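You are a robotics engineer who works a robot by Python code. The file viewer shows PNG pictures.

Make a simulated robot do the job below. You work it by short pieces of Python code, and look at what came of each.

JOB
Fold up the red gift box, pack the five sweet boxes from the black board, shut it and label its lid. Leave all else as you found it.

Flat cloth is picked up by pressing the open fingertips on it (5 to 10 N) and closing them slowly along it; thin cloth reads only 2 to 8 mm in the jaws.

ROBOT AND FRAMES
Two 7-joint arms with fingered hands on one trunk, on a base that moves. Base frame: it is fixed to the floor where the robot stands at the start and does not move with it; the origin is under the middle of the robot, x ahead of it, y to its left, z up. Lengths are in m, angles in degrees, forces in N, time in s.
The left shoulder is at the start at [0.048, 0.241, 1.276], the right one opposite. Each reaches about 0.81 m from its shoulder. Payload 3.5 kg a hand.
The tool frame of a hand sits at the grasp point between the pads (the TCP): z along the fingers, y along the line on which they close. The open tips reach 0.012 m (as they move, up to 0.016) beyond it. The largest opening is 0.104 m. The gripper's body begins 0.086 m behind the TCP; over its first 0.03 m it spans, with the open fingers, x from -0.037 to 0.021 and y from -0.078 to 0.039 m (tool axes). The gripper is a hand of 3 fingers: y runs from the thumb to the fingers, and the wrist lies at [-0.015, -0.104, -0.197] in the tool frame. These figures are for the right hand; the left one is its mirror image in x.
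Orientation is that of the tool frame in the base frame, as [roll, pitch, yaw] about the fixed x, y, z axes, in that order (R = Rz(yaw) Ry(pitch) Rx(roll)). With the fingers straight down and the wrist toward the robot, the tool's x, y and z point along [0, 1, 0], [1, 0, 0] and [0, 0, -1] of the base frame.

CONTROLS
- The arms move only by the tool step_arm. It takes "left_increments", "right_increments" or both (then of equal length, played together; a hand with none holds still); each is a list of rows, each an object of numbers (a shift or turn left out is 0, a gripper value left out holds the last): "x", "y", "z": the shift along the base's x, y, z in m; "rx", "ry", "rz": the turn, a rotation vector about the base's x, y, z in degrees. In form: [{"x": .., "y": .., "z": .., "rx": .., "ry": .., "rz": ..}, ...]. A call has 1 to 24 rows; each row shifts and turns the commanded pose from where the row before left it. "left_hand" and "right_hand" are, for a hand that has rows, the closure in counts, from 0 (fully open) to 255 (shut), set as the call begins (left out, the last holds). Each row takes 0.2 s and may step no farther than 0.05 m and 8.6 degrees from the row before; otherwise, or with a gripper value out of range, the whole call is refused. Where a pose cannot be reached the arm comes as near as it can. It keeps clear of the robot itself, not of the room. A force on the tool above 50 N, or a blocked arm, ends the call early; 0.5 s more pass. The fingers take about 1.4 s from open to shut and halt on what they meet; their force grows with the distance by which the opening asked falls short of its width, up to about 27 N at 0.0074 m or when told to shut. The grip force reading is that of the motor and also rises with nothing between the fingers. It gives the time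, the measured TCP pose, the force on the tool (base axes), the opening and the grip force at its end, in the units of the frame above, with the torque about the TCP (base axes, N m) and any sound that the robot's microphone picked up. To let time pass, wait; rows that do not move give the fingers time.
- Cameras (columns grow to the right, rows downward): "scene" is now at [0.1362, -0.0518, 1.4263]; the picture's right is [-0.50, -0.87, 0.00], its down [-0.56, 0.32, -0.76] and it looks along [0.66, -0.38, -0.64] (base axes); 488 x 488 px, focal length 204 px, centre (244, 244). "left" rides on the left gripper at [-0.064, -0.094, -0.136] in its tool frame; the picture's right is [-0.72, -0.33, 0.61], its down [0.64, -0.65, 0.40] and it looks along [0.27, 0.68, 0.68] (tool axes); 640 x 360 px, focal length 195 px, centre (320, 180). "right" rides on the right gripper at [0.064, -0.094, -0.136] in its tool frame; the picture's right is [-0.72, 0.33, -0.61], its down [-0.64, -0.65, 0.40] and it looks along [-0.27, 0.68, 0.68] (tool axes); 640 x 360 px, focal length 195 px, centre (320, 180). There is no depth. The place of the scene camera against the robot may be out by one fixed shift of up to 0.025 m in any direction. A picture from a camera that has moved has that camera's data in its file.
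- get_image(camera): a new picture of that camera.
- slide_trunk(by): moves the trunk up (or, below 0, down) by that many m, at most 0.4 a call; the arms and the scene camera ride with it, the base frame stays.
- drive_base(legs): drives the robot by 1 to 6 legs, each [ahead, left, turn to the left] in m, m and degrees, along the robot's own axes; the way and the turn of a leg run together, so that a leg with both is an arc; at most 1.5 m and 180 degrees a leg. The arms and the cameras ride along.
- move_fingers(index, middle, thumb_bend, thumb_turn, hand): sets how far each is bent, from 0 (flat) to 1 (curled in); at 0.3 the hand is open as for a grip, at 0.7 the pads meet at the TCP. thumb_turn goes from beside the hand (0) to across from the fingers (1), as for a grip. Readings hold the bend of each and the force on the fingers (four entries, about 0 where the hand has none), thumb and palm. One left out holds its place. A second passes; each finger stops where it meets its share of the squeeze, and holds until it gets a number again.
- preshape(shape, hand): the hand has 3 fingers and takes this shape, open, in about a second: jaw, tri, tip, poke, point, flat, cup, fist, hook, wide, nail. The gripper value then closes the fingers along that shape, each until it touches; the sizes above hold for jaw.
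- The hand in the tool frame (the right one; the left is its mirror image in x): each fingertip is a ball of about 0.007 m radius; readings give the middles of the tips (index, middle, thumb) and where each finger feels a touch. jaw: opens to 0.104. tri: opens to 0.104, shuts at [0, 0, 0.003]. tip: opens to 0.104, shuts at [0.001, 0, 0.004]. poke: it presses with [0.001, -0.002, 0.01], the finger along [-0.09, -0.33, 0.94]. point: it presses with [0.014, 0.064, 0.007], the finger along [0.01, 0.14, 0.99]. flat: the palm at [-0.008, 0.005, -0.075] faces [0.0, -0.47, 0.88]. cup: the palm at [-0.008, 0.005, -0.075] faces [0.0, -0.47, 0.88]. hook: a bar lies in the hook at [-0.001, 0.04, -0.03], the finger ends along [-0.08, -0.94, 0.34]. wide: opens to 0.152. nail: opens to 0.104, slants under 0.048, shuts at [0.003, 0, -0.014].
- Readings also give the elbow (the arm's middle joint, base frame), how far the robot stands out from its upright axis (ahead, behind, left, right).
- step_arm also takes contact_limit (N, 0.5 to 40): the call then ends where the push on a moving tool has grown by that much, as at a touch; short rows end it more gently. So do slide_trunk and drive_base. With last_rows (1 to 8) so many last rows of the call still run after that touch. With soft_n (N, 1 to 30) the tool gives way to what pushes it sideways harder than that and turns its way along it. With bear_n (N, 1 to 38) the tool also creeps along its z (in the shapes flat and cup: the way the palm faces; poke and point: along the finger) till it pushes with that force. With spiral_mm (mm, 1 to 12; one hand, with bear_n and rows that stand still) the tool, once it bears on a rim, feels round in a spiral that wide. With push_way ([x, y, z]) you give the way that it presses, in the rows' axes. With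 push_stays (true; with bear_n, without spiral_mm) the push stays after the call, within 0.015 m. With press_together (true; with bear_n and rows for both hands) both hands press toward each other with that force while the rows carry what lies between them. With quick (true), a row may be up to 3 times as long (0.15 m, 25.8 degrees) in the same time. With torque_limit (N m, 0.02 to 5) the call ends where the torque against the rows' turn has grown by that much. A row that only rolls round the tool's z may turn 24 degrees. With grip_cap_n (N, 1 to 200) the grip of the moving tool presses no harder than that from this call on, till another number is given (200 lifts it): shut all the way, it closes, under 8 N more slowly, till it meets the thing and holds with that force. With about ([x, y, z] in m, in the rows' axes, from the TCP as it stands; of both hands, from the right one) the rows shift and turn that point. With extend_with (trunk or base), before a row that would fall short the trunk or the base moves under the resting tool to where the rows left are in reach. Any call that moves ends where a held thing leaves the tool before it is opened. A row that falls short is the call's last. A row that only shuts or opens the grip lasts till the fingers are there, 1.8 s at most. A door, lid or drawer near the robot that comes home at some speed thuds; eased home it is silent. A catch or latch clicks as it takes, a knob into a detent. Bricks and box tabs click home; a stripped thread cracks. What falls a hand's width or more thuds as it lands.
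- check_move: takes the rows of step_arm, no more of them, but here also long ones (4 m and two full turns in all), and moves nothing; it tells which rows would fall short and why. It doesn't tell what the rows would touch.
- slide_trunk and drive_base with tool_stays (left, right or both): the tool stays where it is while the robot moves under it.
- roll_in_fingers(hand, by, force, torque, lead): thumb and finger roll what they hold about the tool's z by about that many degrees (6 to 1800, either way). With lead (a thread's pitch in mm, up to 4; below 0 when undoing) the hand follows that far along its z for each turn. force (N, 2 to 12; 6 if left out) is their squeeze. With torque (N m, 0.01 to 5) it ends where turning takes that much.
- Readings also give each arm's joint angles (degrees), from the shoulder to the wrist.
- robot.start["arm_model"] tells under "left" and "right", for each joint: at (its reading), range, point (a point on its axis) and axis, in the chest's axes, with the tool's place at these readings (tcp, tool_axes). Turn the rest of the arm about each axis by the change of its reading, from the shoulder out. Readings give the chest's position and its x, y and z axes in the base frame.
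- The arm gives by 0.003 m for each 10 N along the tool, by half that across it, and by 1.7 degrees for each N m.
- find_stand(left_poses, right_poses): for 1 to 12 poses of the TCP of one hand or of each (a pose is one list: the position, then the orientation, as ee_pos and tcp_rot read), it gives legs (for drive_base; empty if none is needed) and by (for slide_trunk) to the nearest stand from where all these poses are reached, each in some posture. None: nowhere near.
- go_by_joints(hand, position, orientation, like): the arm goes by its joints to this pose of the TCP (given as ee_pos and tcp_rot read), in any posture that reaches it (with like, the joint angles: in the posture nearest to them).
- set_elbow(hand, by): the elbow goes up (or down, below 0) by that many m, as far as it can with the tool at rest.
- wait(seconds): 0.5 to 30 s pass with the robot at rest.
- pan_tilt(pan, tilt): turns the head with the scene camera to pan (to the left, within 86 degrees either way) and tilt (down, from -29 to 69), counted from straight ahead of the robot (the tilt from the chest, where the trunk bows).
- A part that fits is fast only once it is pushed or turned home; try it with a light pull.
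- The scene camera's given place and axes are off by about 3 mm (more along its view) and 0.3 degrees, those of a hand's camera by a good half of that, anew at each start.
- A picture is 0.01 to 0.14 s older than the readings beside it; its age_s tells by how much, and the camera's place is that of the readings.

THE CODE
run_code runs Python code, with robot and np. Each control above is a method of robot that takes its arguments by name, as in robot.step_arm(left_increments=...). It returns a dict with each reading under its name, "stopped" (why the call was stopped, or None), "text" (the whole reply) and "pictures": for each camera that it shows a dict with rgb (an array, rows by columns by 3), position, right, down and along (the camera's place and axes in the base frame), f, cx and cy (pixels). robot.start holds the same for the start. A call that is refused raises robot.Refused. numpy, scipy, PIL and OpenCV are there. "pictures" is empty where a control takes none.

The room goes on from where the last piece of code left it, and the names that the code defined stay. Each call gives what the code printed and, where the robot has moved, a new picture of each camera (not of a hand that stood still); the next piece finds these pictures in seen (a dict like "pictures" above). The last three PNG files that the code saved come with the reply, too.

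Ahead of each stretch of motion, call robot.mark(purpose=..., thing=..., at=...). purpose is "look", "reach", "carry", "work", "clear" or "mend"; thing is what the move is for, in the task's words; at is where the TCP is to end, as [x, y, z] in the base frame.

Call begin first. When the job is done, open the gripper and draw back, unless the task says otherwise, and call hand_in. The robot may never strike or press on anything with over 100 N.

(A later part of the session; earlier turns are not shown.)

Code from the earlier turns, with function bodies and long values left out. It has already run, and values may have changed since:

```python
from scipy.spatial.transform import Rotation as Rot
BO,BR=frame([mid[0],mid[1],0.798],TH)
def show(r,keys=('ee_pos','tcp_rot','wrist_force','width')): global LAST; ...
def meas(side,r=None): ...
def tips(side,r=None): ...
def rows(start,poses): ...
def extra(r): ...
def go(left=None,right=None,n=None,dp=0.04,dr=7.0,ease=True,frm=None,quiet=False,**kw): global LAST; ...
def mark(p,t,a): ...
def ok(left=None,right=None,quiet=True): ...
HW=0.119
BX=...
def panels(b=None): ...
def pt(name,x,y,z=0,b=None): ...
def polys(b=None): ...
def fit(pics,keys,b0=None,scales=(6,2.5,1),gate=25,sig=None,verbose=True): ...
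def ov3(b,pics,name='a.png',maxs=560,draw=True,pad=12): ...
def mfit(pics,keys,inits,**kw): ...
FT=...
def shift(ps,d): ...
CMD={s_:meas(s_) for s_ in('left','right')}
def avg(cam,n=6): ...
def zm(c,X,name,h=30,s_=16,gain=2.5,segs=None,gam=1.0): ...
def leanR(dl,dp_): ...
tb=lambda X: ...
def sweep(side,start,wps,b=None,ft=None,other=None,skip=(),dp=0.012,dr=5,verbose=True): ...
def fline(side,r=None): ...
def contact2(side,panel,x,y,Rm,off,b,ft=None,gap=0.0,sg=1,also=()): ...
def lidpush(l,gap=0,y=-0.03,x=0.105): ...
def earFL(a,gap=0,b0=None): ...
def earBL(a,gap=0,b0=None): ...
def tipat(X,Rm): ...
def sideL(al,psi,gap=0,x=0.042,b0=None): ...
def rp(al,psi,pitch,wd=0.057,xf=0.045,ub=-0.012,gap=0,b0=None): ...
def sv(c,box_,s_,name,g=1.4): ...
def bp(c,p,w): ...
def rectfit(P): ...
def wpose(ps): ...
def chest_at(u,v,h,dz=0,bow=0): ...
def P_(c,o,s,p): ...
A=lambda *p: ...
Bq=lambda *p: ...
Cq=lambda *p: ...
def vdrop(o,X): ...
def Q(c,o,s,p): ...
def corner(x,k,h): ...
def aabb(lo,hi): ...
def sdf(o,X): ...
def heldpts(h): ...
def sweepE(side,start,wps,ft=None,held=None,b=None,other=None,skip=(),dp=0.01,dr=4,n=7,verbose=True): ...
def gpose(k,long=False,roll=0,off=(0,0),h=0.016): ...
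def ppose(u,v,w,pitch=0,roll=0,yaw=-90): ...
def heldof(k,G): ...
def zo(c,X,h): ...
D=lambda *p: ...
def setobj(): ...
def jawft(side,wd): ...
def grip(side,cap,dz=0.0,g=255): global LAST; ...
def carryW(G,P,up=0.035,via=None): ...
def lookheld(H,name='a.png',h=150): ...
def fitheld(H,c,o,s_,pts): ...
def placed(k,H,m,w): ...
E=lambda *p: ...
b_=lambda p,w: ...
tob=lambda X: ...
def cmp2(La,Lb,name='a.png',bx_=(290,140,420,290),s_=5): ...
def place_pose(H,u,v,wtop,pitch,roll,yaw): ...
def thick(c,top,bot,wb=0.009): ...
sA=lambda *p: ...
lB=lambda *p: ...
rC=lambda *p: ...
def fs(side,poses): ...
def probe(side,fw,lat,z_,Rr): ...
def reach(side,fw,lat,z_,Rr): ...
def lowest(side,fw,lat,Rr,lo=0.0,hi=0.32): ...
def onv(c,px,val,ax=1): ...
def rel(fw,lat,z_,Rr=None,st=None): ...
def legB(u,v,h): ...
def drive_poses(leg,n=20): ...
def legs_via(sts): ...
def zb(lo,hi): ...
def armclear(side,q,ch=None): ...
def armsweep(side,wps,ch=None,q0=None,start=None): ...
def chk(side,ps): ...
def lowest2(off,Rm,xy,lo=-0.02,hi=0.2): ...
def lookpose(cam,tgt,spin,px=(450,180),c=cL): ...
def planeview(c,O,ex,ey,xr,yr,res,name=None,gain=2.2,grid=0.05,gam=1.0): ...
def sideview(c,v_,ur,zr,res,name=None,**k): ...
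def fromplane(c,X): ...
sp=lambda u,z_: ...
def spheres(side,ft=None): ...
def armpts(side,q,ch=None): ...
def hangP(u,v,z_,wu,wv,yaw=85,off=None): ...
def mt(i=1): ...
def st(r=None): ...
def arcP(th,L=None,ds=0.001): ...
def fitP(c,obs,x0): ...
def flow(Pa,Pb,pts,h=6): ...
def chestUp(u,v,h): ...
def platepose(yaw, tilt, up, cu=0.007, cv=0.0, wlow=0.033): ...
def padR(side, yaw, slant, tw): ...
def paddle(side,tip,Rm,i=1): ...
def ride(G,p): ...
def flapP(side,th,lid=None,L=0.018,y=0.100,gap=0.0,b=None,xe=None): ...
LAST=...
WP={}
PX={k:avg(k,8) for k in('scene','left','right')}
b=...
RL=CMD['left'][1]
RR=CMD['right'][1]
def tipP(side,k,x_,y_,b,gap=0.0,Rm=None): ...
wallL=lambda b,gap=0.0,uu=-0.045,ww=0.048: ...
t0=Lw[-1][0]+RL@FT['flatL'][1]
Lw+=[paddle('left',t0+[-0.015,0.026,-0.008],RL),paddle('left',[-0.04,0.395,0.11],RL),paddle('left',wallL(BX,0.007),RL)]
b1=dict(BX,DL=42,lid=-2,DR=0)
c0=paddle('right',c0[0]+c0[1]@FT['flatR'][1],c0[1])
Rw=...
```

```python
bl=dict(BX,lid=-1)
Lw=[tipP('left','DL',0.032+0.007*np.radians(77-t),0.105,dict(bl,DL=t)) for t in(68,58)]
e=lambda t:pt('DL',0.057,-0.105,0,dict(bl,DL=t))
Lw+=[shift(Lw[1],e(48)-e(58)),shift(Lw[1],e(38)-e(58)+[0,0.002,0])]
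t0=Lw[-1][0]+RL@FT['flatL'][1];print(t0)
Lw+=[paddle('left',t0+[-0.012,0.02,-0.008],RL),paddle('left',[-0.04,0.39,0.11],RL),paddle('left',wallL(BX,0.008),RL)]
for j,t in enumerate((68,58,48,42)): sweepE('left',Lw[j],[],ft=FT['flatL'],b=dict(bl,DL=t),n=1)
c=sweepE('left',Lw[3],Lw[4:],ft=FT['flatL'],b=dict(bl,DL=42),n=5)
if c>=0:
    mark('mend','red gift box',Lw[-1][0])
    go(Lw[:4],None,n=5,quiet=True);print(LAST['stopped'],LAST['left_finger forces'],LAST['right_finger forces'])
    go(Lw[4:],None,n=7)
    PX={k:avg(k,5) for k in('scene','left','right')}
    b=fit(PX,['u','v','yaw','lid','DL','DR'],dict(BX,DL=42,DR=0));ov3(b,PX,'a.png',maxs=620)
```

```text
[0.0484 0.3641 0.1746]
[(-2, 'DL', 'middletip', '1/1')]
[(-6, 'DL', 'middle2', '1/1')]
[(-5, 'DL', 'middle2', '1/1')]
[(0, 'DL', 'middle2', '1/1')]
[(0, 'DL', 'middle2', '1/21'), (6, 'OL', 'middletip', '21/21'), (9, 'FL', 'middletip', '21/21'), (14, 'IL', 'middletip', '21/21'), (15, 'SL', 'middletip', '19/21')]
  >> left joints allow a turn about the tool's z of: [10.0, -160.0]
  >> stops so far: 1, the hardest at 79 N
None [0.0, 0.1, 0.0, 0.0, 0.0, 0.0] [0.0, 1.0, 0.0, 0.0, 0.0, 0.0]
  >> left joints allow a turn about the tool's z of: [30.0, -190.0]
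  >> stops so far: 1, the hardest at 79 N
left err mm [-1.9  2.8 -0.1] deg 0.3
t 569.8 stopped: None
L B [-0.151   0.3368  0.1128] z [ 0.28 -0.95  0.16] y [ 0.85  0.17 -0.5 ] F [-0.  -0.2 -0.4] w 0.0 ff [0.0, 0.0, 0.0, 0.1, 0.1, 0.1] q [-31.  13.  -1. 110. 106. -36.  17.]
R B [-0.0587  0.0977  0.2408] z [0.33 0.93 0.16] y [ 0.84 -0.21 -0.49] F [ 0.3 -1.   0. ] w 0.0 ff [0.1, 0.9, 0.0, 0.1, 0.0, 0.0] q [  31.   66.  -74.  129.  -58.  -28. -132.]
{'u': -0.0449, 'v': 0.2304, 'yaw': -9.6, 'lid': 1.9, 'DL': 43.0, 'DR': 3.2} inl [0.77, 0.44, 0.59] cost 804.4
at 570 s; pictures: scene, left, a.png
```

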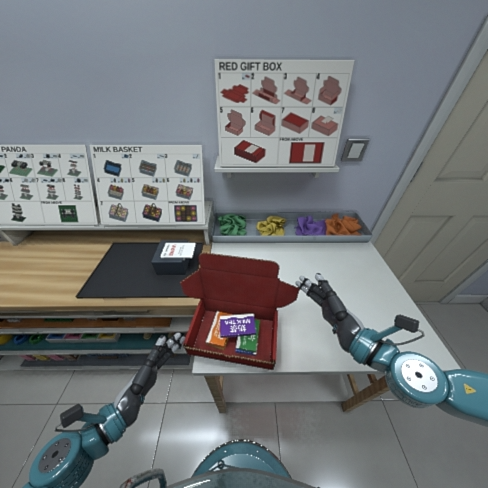

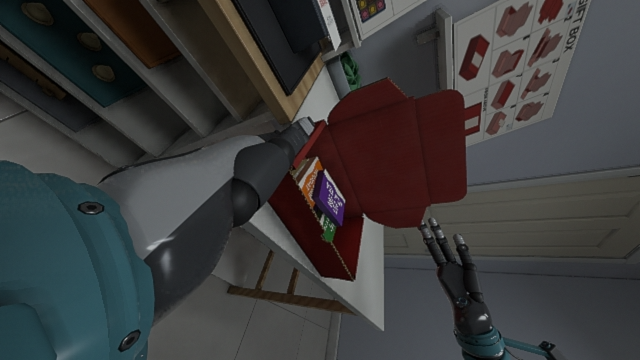

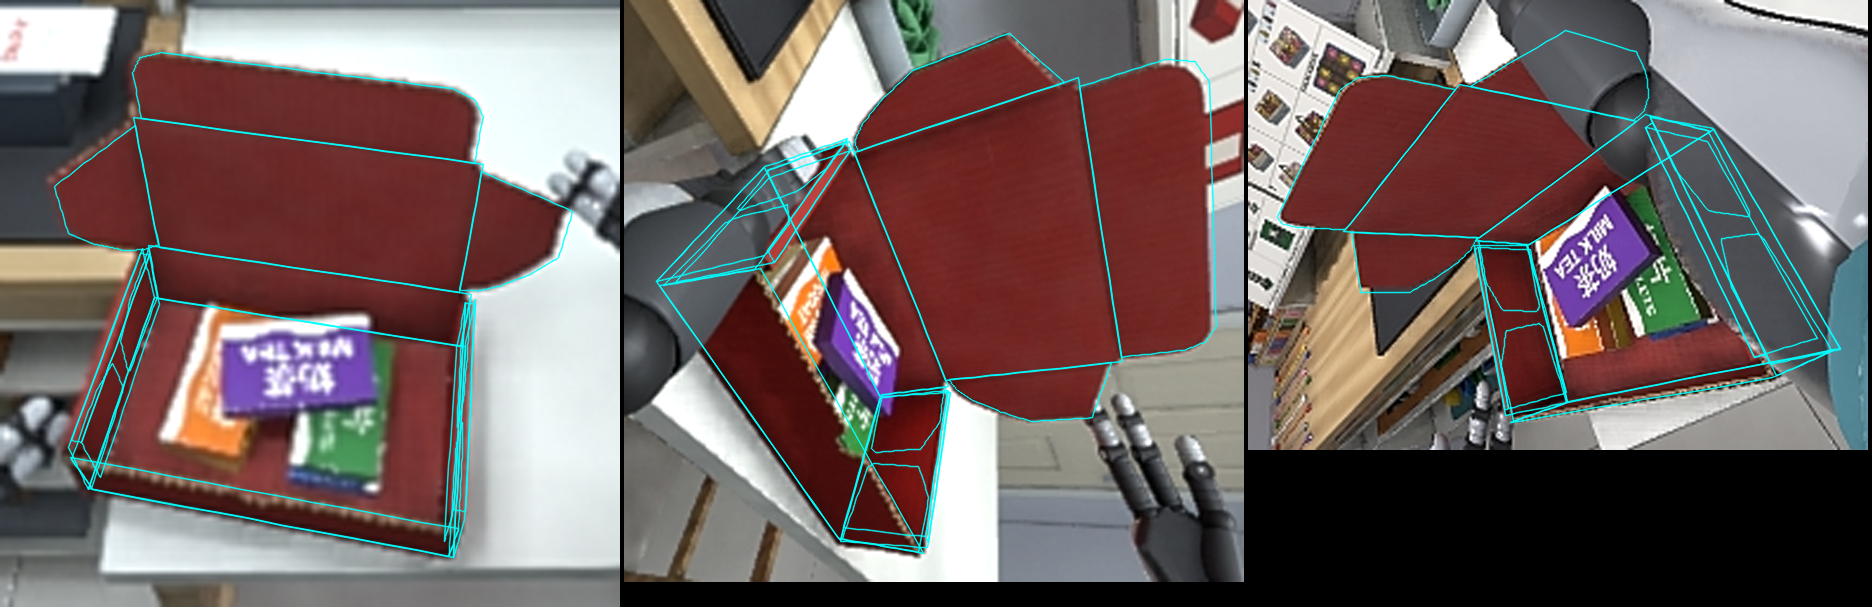

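```python
BX.update({k:b[k] for k in['u','v','yaw','lid','DL','DR']})
b0_=dict(BX);tR0=CMD['right'][0]+RR@FT['flatR'][1]
def blend(t): return dict(b0_,u=b0_['u']+t*(-0.036-b0_['u']),v=b0_['v']+t*(0.203-b0_['v']),yaw=b0_['yaw']+t*(-2.5-b0_['yaw']))
eR=lambda th,bb:pt('DR',0.057,0.105,0,dict(bb,DR=th))
Lw=[];Rw=[]
for th,t,g in[(3.2,0,-0.001),(10,0.05,-0.007),(20,0.17,-0.011),(31,0.32,-0.012),(42,0.46,-0.012),(52,0.6,-0.012)]:
    bb=blend(t);Lw.append(paddle('left',wallL(bb,g),RL));Rw.append(paddle('right',tR0+eR(th,bb)-eR(3.2,b0_),RR))
    print(th,(Lw[-1][0]+RL@FT['flatL'][1]).round(4),(Rw[-1][0]+RR@FT['flatR'][1]).round(4))
def gosync(Lw,Rw,sub=2,**kw):
    # play the two lists row by row together
    out={}
    for s,W in(('left',Lw),('right',Rw)):
        if W is None: continue
        P=[];prev=CMD[s]
        for w in W:
            for j in range(1,sub+1):
                f=j/sub;P.append((prev[0]+(w[0]-prev[0])*f,Rot.from_rotvec(f*Rot.from_matrix(w[1]@prev[1].T).as_rotvec()).as_matrix()@prev[1]))
            prev=w
        out[s]=P
    r=robot.step_arm(**{s+'_increments':rows(CMD[s],P) for s,P in out.items()},**kw);global LAST;LAST=r;extra(r)
    for s,P in out.items(): CMD[s]=meas(s) if r['stopped'] else P[-1]
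    show(r);return r
def lookB(keys,name='a.png',n=5,**ini):
    global PX,b
    PX={k:avg(k,n) for k in('scene','left','right')};b=fit(PX,keys,dict(BX,**ini));ov3(b,PX,name,maxs=620);return b
mark('work','right dust flap of the red gift box',Rw[-1][0])
gosync(Lw,Rw,2)
print(tips('left')[1],tips('right')[1])
lookB(['u','v','yaw','lid','DL','DR'],**dict(blend(0.6),DR=48,lid=6))
```

```text
3.2 [-0.0681  0.3627  0.048 ] [0.0189 0.0598 0.1752]
10 [-0.0695  0.3552  0.048 ] [0.014  0.0606 0.1755]
20 [-0.0709  0.3476  0.048 ] [0.0085 0.0618 0.1758]
31 [-0.0719  0.342   0.048 ] [0.0038 0.0643 0.1761]
42 [-0.0728  0.3376  0.048 ] [-0.0002  0.0684  0.1763]
52 [-0.0736  0.3332  0.048 ] [-0.0023  0.0728  0.1766]
  >> left joints allow a turn about the tool's z of: [30.0, -10.0]
  >> right joints allow a turn about the tool's z of: [360.0, -140.0]
  >> stops so far: 1, the hardest at 79 N
t 572.6 stopped: None
L B [-0.156   0.3052  0.1121] z [ 0.29 -0.94  0.15] y [ 0.85  0.18 -0.49] F [-1.4  4.1  0. ] w 0.0 ff [0.1, 4.4, 0.0, 0.0, 0.0, 0.0] q [-32.  13.  -8. 112. 104. -29.  16.]
R B [-0.0801  0.1097  0.2421] z [0.33 0.93 0.16] y [ 0.85 -0.22 -0.49] F [-0.7 -3.6  3.4] w 0.0 ff [0.0, 3.8, 0.0, 0.0, 0.1, 0.1] q [  30.   65.  -76.  132.  -57.  -32. -137.]
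[-0.0768  0.3406  0.0469] [-0.0011  0.072   0.1782]
{'u': -0.0419, 'v': 0.2108, 'yaw': -4.3, 'lid': 21.4, 'DL': 39.6, 'DR': 3.8} inl [0.72, 0.59, 0.57] cost 796.8
at 573 s; pictures: scene, right, left, a.png
```

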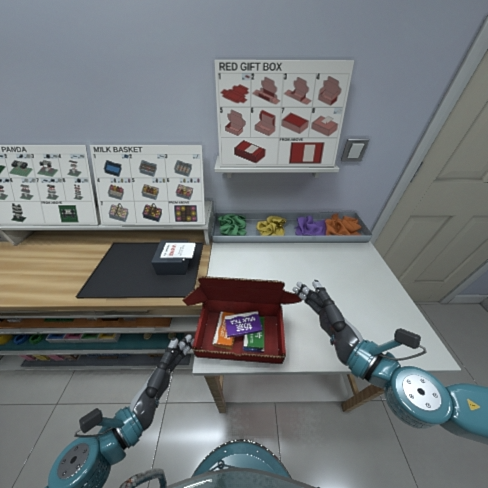

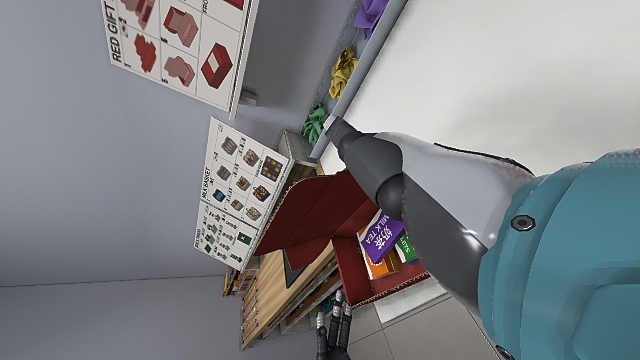

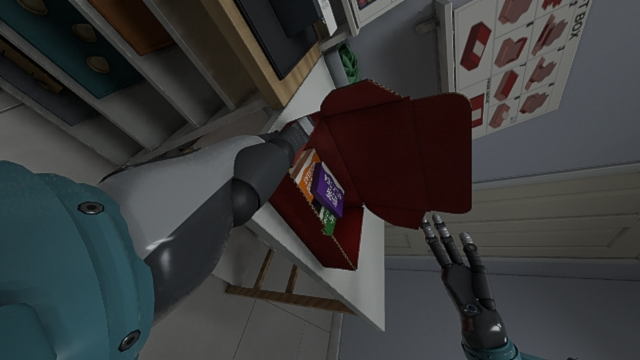

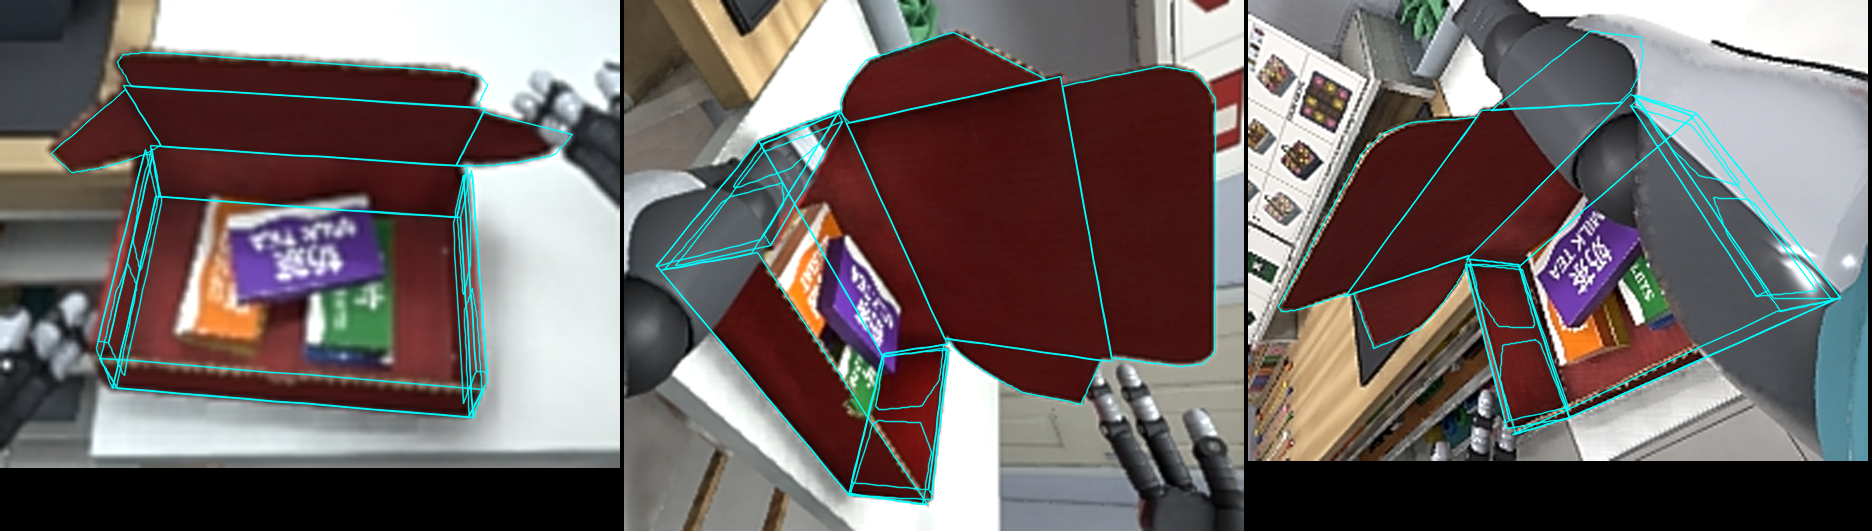

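```python
lookB(['u','v','yaw','roll','pitch','B','F','lid','DL','DR','T'],n=8,**{k:b[k] for k in['u','v','yaw','lid','DL','DR']})
def touchB(s):
    p,Rm=meas(s);return [None if t is None else p+Rm@np.array(t) for t in LAST.get(s+'_touch',[])]
M=np.linalg.inv(panels(b)['DR'][0]);print([(M@np.r_[t,1])[:3].round(4) for t in tips('right')])
print(LAST['right_touch'],[(M@np.r_[t,1])[:3].round(4) for t in touchB('right') if t is not None],touchB('right'),touchB('left'))
Fr=BR.T@np.array(LAST['right_wrist_force']);Tr=BR.T@np.array(LAST['right_wrist_torque']);print(Fr,Tr,M[:3,:3]@(-Fr))
print(BR.T@np.array(LAST['left_wrist_force']),BR.T@np.array(LAST['left_wrist_torque']))
zm(PX['left'],tips('right')[1],'b.png',h=25,s_=14,gain=3);zm(PX['scene'],tips('right')[1],'c.png',h=25,s_=14,gain=1.5)
```

```text
{'u': -0.0419, 'v': 0.2106, 'yaw': -4.5, 'roll': -0.2, 'pitch': -0.1, 'B': 86.4, 'F': 85.3, 'lid': 21.0, 'DL': 40.0, 'DR': 3.4, 'T': 0.9} inl [0.68, 0.63, 0.57] cost 803.5
[array([ 0.0327,  0.1343, -0.0203]), array([ 0.0267,  0.1102, -0.0132]), array([ 0.0603,  0.1803, -0.0083])]
[None, [-0.0147, 0.0965, -0.029], None] [array([ 0.0346,  0.1138, -0.0014])] [None, array([-0.0144,  0.0658,  0.1779]), None] [None, array([-0.0762,  0.336 ,  0.0474]), None]
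[-0.6819 -3.649   3.4   ] [-0.34   -0.1757 -0.24  ] [-3.6562 -3.3503  0.8648]
[-1.386   4.0656  0.    ] [0.3276 0.0563 0.41  ]
at 573 s; pictures: a.png, b.png, c.png
```

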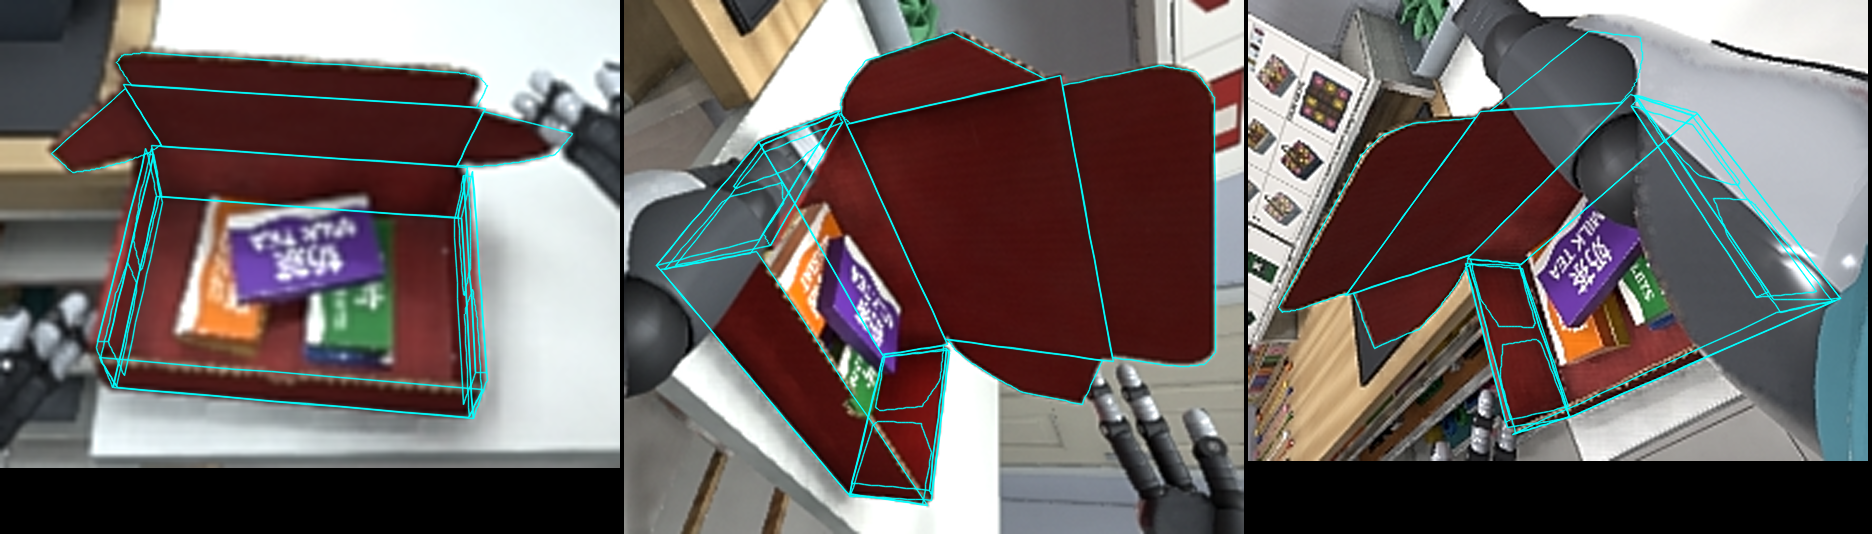

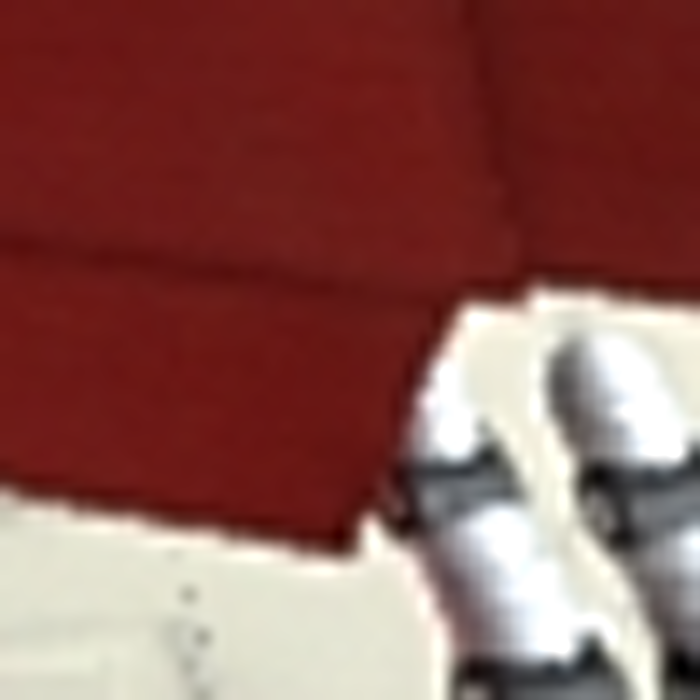

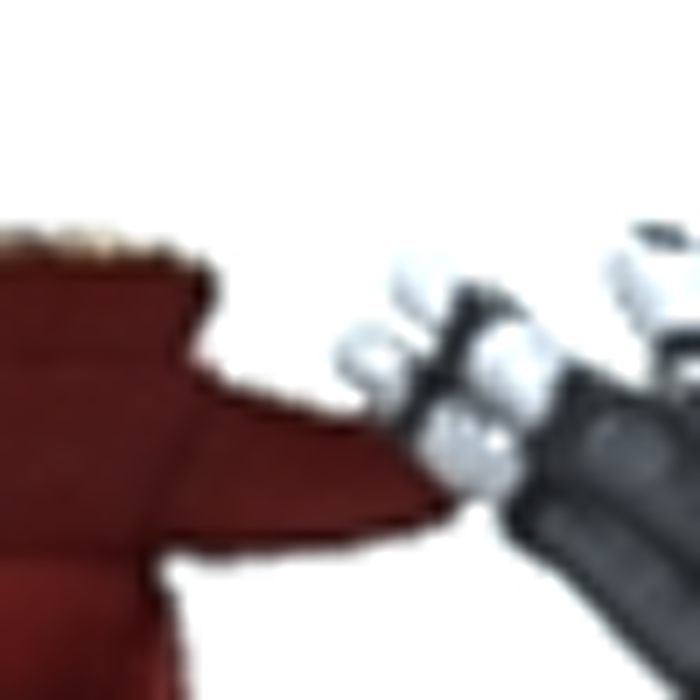

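```python
BX.update({k:b[k] for k in['u','v','yaw','lid','DL','DR','B','F']})
tR=CMD['right'][0]+RR@FT['flatR'][1];print(tR)
b1=dict(BX,lid=10,DR=0,v=BX['v']-0.005,yaw=BX['yaw']+1.5)
c0=flapP('right',0,b=b1,L=0.020,y=0.068);t1=c0[0]+c0[1]@FT['flatR'][1];print(t1,pt('DR',0.057,0.068,0,b1),pt('DR',0.057,0.108,0,b1))
Rw=[paddle('right',p,RR) for p in(tR+[0.008,-0.010,0.006],tR+[0.018,-0.032,0.006],tR+[0.026,-0.052,-0.004],t1+[0.004,-0.024,0.008],t1+[0.004,-0.011,0])]
for w in Rw: sweepE('right',w,[],ft=FT['flatR'],b=b1,n=2)
print(ok(None,Rw))
mark('mend','right dust flap of the red gift box',Rw[-1][0])
go(None,Rw,n=9)
lookB(['u','v','yaw','lid','DL','DR'],**b1)
```

```text
[-0.0023  0.0728  0.1766]
[0.0374 0.0384 0.1366] [0.0155 0.0373 0.1366] [0.0111 0.0376 0.1764]
[(-3, 'DR', 'middletip', '1/1'), (23, 'lid', 'middletip', '1/1')]
[(-4, 'DR', 'middletip', '1/1'), (44, 'lid', 'middletip', '1/1')]
[(10, 'DR', 'middletip', '1/1'), (64, 'lid', 'middletip', '1/1')]
[(23, 'DR', 'middle2', '1/1'), (73, 'lid', 'middletip', '1/1')]
[(11, 'DR', 'middle2', '1/1'), (61, 'lid', 'middletip', '1/1')]
True
  >> right joints allow a turn about the tool's z of: [360.0, -150.0]
  >> stops so far: 1, the hardest at 79 N
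right err mm [-0.6  0.9 -0.1] deg 0.2
t 574.9 stopped: None
L B [-0.1557  0.3024  0.1127] z [ 0.28 -0.95  0.16] y [ 0.85  0.17 -0.5 ] F [-0.4 -0.7  1.1] w 0.0 ff [0.0, 0.1, 0.1, 0.0, 0.0, 0.0] q [-31.  13.  -8. 112. 104. -30.  16.]
R B [-0.0382  0.065   0.2015] z [0.32 0.93 0.16] y [ 0.84 -0.21 -0.5 ] F [ 0.6 -0.5  0.1] w 0.0 ff [0.0, 0.0, 0.1, 0.0, 0.0, 0.0] q [  26.   65.  -69.  117.  -82.  -22. -108.]
{'u': -0.0439, 'v': 0.2016, 'yaw': -3.4, 'lid': 2.3, 'DL': 39.4, 'DR': 3.4} inl [0.73, 0.64, 0.52] cost 840.1
at 575 s; pictures: scene, right, a.png
```

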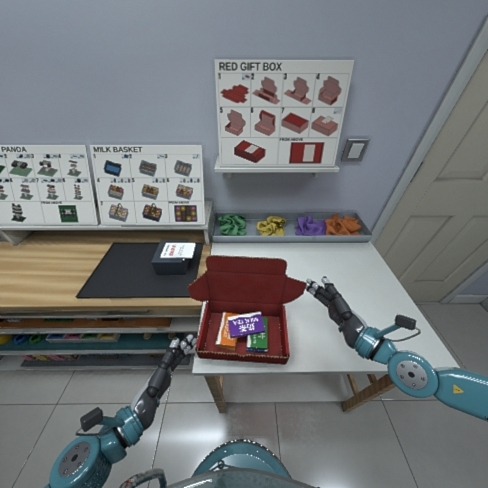

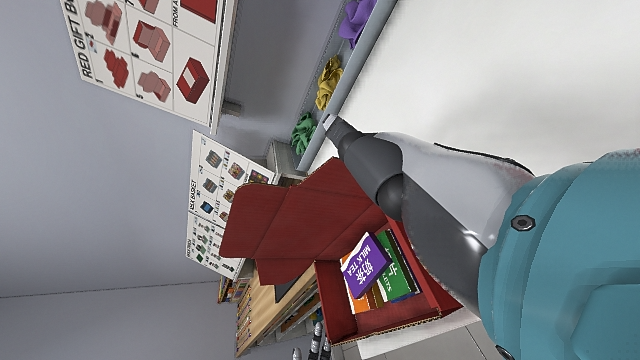

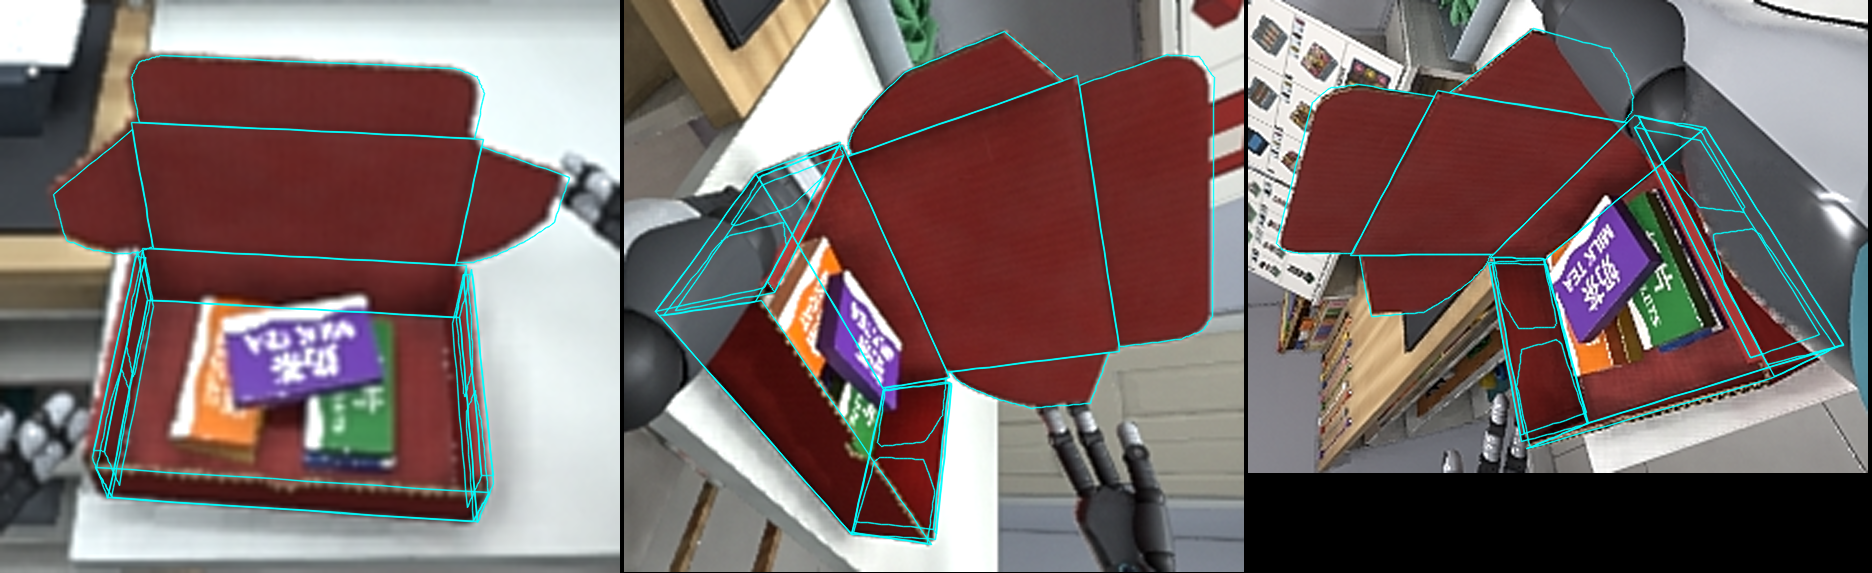

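```python
BX.update({k:b[k] for k in['u','v','yaw','lid','DL','DR']})
c0=flapP('right',BX['DR'],L=0.021,y=0.066);tR0=c0[0]+c0[1]@FT['flatR'][1]
c0=paddle('right',tR0,RR);sweepE('right',c0,[],ft=FT['flatR'],n=2)
eR=lambda th,ld:pt('DR',0.057,0.066,0,dict(BX,DR=th,lid=ld))
tL0=CMD['left'][0]+RL@FT['flatL'][1];Mb=np.linalg.inv(panels(BX)['base'][0]);lb=(Mb@np.r_[tL0,1])[:3];print(lb,tL0,wallL(BX,0,lb[0]))
Lw=[];Rw=[]
for th,ld,gl,gr in[(3.4,2.3,-0.001,0.0),(3.4,7,-0.006,0.003),(4,14,-0.008,0.004),(6,22,-0.008,0.004),(18,23,-0.008,0.004),(32,20,-0.008,0.004),(45,16,-0.007,0.004)]:
    Lw.append(paddle('left',wallL(BX,gl,lb[0]),RL));Rw.append(paddle('right',tR0+eR(th,ld)-eR(BX['DR'],BX['lid'])+[0,gr,0],RR))
    print(th,(Lw[-1][0]+RL@FT['flatL'][1]).round(4),(Rw[-1][0]+RR@FT['flatR'][1]).round(4))
mark('work','right dust flap of the red gift box',Rw[-1][0])
gosync(Lw,Rw,2)
print(tips('left')[1],tips('right')[1])
lookB(['u','v','yaw','lid','DL','DR'],DR=35,lid=20)
M=np.linalg.inv(panels(b)['DR'][0]);print([(M@np.r_[t,1])[:3].round(4) for t in touchB('right') if t is not None])
```

```text
[(0, 'DR', 'middle2', '1/1'), (48, 'lid', 'middletip', '1/1')]
[-0.0375  0.1296  0.0443] [-0.0736  0.3332  0.048 ] [-0.0737  0.3311  0.048 ]
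3.4 [-0.0738  0.3301  0.048 ] [0.0407 0.034  0.1351]
3.4 [-0.0741  0.3251  0.048 ] [0.0353 0.0374 0.1348]
4 [-0.0742  0.3231  0.048 ] [0.0268 0.0389 0.1333]
6 [-0.0742  0.3231  0.048 ] [0.0162 0.0397 0.1298]
18 [-0.0742  0.3231  0.048 ] [0.0043 0.0429 0.1254]
32 [-0.0742  0.3231  0.048 ] [-0.0044  0.0493  0.1238]
45 [-0.0741  0.3241  0.048 ] [-0.0098  0.0577  0.1248]
  >> left joints allow a turn about the tool's z of: [20.0, 0.0]
  >> right joints allow a turn about the tool's z of: [360.0, -140.0]
  >> stops so far: 1, the hardest at 79 N
t 578.2 stopped: None
L B [-0.157   0.2921  0.1124] z [ 0.29 -0.94  0.16] y [ 0.85  0.17 -0.5 ] F [-0.5  1.3 -0.8] w 0.0 ff [0.0, 1.0, 0.1, 0.0, 0.0, 0.0] q [-31.  12.  -9. 112. 103. -28.  16.]
R B [-0.0882  0.0948  0.1898] z [0.33 0.93 0.16] y [ 0.84 -0.21 -0.5 ] F [ 0.3 -0.4 -0.6] w 0.0 ff [0.0, 1.8, 0.0, 0.0, 0.0, 0.0] q [  20.   63.  -72.  123.  -77.  -30. -121.]
[-0.079   0.3236  0.047 ] [-0.0116  0.0636  0.1267]
{'u': -0.0454, 'v': 0.1985, 'yaw': -2.3, 'lid': 8.6, 'DL': 39.9, 'DR': 51.0} inl [0.67, 0.61, 0.59] cost 826.1
[array([0.0507, 0.0678, 0.0062])]
at 579 s; pictures: scene, right, left, a.png
```

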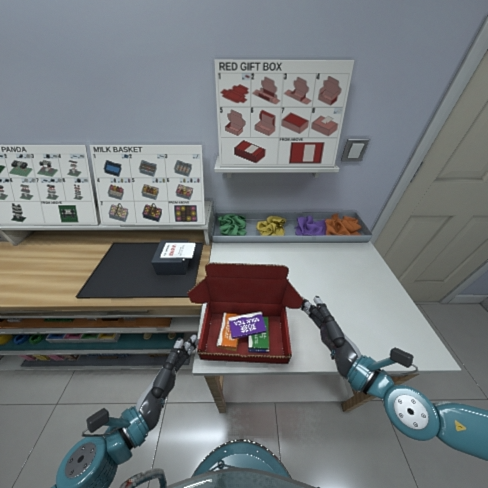

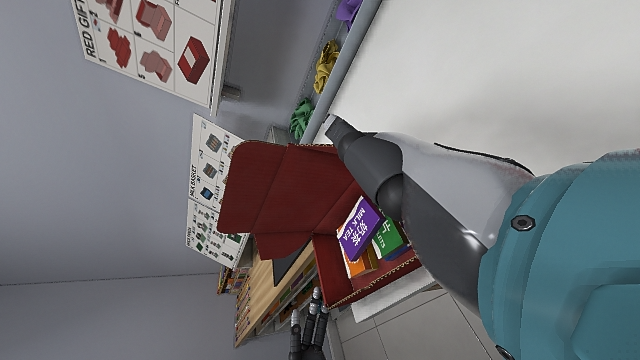

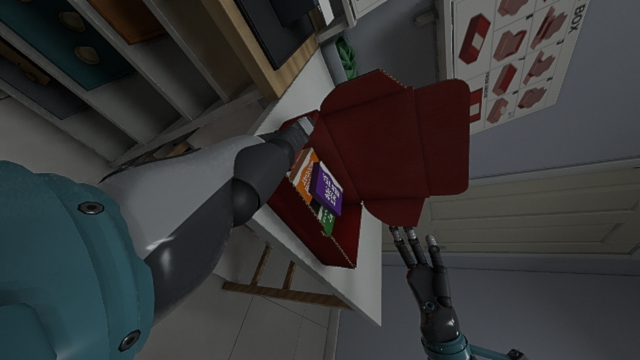

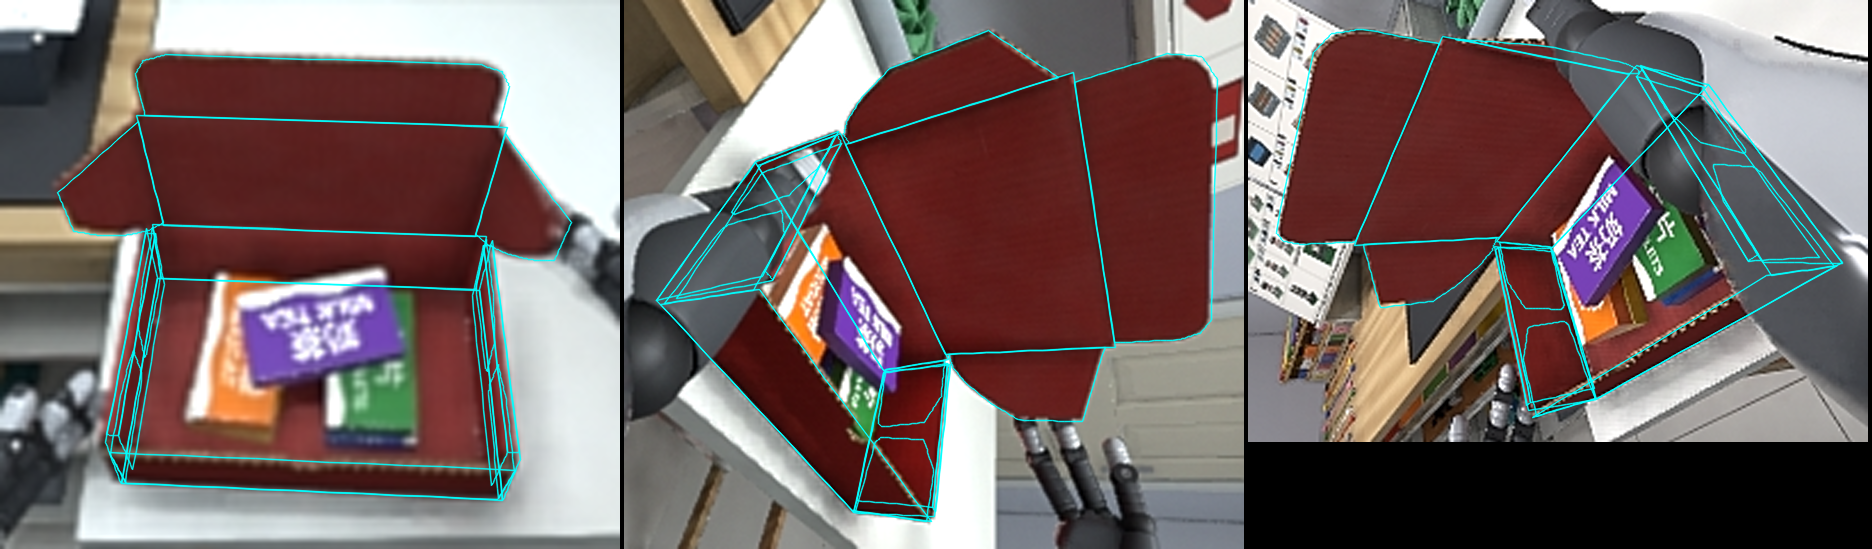

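```python
BX.update({k:b[k] for k in['u','v','yaw']});BX.update(lid=3.5,DR=31,DL=39.5)
tR=CMD['right'][0]+RR@FT['flatR'][1];tL=CMD['left'][0]+RL@FT['flatL'][1]
def tipOf(side,ps): return ps[0]+ps[1]@FT['flatL' if side=='left' else 'flatR'][1]
HY=pt('DL',0.033,-0.096,0,dict(BX,DL=95))[2];print(HY)
pR=tipOf('right',flapP('right',22,L=0.017,y=0.096));pR[2]=HY
pL=tipOf('left',flapP('left',31,L=0.017,y=0.096));pL[2]=HY;print(pL,pR)
dE=eR(30,4)-eR(57,8.6)
Rw=[paddle('right',p,RR) for p in(tR+eR(44,6)-eR(57,8.6),tR+dE+[0,-0.002,0],np.r_[pR[:2]+[0,-0.006],0.15],pR)]
Lw=[paddle('left',p,RL) for p in(tL+[0,0.012,0.004],[-0.05,0.365,0.10],pL+[-0.012,0.024,-0.012],pL)]
sweepE('right',Rw[1],Rw[2:],ft=FT['flatR'],n=3);c=sweepE('left',Lw[0],Lw[1:],ft=FT['flatL'],n=3);print(ok(Lw,Rw))
if c>2:
    mark('reach','dust flaps of the red gift box',Rw[-1][0])
    go(Lw,Rw,n=9)
    lookB(['u','v','yaw','lid','DL','DR'])
```

```text
0.16510682289732362
[0.0245 0.352  0.1651] [0.0198 0.0356 0.1651]
[(3, 'DR', 'middle2', '1/5'), (43, 'lid', 'middletip', '5/5'), (59, 'T', 'indextip', '5/5')]
[(6, 'DL', 'middle2', '19/19'), (7, 'OL', 'middletip', '1/19'), (10, 'FL', 'middletip', '1/19')]
True
  >> left joints allow a turn about the tool's z of: [10.0, -170.0]
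  >> right joints allow a turn about the tool's z of: [360.0, -150.0]
  >> stops so far: 1, the hardest at 79 N
left err mm [-1.6  2.2  1.4] deg 0.3
right err mm [-0.3  1.2  2.1] deg 0.1
t 581.4 stopped: None
L B [-0.0578  0.3211  0.2314] z [ 0.28 -0.95  0.16] y [ 0.85  0.17 -0.5 ] F [ 0.4  0.9 -0.2] w 0.0 ff [0.1, 0.1, 0.0, 0.0, 0.0, 0.1] q [-13.  25.  -9. 125.  65. -30.  76.]
R B [-0.0596  0.0735  0.2321] z [0.32 0.93 0.17] y [ 0.84 -0.21 -0.5 ] F [-0.1  0.1  0.1] w 0.0 ff [0.0, 0.1, 0.0, 0.0, 0.0, 0.0] q [  25.   69.  -69.  126.  -70.  -25. -120.]
{'u': -0.0448, 'v': 0.1996, 'yaw': -2.7, 'lid': 3.8, 'DL': 43.0, 'DR': 31.1} inl [0.75, 0.66, 0.56] cost 762.0
at 581 s; pictures: scene, right, left, a.png
```

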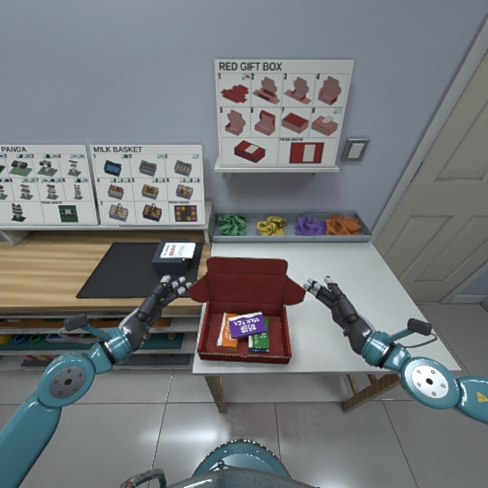

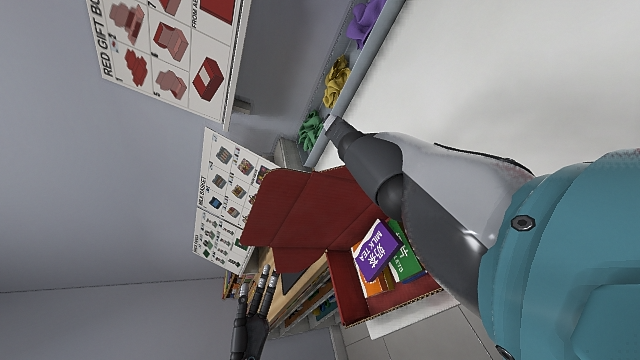

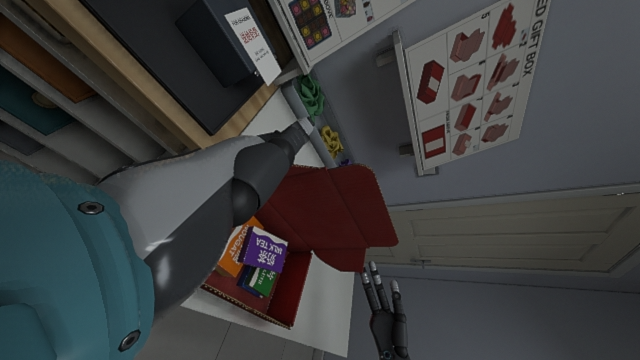

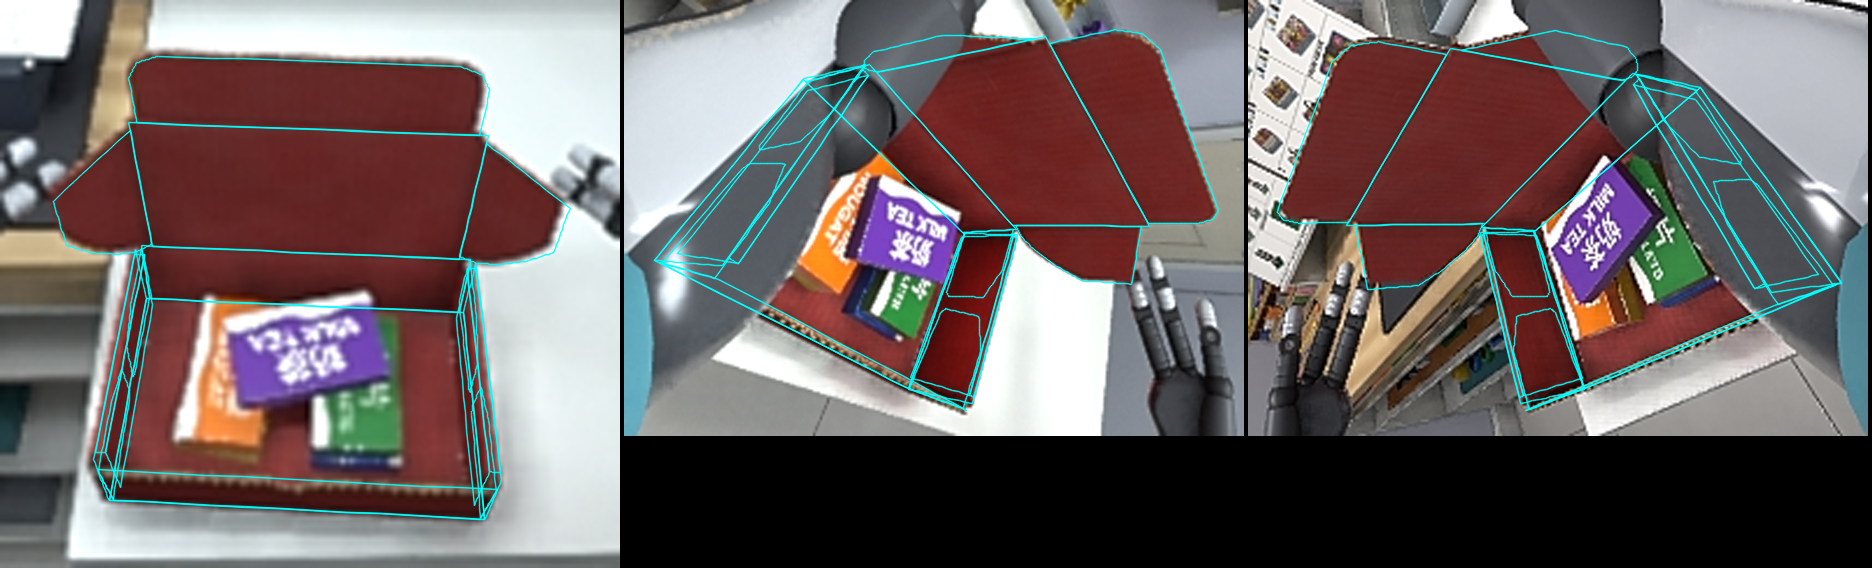

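```python
BX.update({k:b[k] for k in['u','v','yaw','lid','DL','DR']})
Lw=[];Rw=[]
for tl,tr,ld in zip((41,51,61,70,80,90,97),(30,43,55,66,78,89,97),(0,0.2,0.45,0.7,0.9,1,1)):
    for s,t,W,Rm,lead in(('left',tl,Lw,RL,-0.005),('right',tr,Rw,RR,0.0035)):
        p=tipOf(s,flapP(s,t,L=0.017,y=0.096));p[2]=HY-0.001;p[1]+=lead*ld;W.append(paddle(s,p,Rm))
    print(tipOf('left',Lw[-1]).round(4),tipOf('right',Rw[-1]).round(4))
mark('work','dust flaps of the red gift box',Rw[-1][0])
gosync(Lw,Rw,2)
print(tips('left')[1],tips('right')[1])
lookB(['u','v','yaw','lid','DL','DR'],DL=95,DR=95)
def flapfromtip(s,bb):
    k='DL' if s=='left' else 'DR';M=np.linalg.inv(panels(dict(bb,**{k:90}))[k][0]);x_,y_,z_=(M@np.r_[tips(s)[1],1])[:3];r_=np.hypot(x_,z_)
    th=90+np.degrees(np.arctan2(z_,x_)+np.arcsin(0.0085/r_));return round(th,1),round(np.sqrt(r_**2-0.0085**2),4),round(abs(y_),4)
print(flapfromtip('left',b),flapfromtip('right',b))
```

```text
[0.0173 0.3472 0.1641] [0.012  0.0401 0.1641]
[0.0101 0.3394 0.1641] [0.002  0.049  0.1641]
[0.004  0.33   0.1641] [-0.0054  0.0592  0.1641]
[0.001  0.3234 0.1641] [-0.01    0.0685  0.1641]
[-0.0013  0.3161  0.1641] [-0.0124  0.0769  0.1641]
[-0.0024  0.3092  0.1641] [-0.0132  0.0844  0.1641]
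[-0.0025  0.3049  0.1641] [-0.0129  0.0894  0.1641]
  >> left joints allow a turn about the tool's z of: [360.0, -170.0]
  >> right joints allow a turn about the tool's z of: [360.0, -140.0]
  >> stops so far: 1, the hardest at 79 N
t 584.7 stopped: None
L B [-0.0847  0.2733  0.229 ] z [ 0.28 -0.95  0.16] y [ 0.85  0.17 -0.5 ] F [0.7 2.2 0.7] w 0.0 ff [0.0, 2.2, 0.0, 0.0, 0.1, 0.0] q [-18.  16. -13. 130.  52. -32.  78.]
R B [-0.0908  0.1273  0.2302] z [0.33 0.93 0.16] y [ 0.84 -0.21 -0.49] F [-0.4 -2.5 -0.1] w 0.0 ff [0.0, 2.3, 0.0, 0.1, 0.1, 0.0] q [  27.   62.  -77.  132.  -58.  -34. -140.]
[-0.0045  0.3071  0.1642] [-0.0125  0.0904  0.1654]
{'u': -0.0453, 'v': 0.2023, 'yaw': -2.5, 'lid': 3.3, 'DL': 117.9, 'DR': 105.0} inl [0.74, 0.59, 0.57] cost 783.4
(np.float64(105.3), np.float64(0.0371), np.float64(0.0949)) (np.float64(99.6), np.float64(0.0358), np.float64(0.0962))
at 585 s; pictures: scene, right, left, a.png
```

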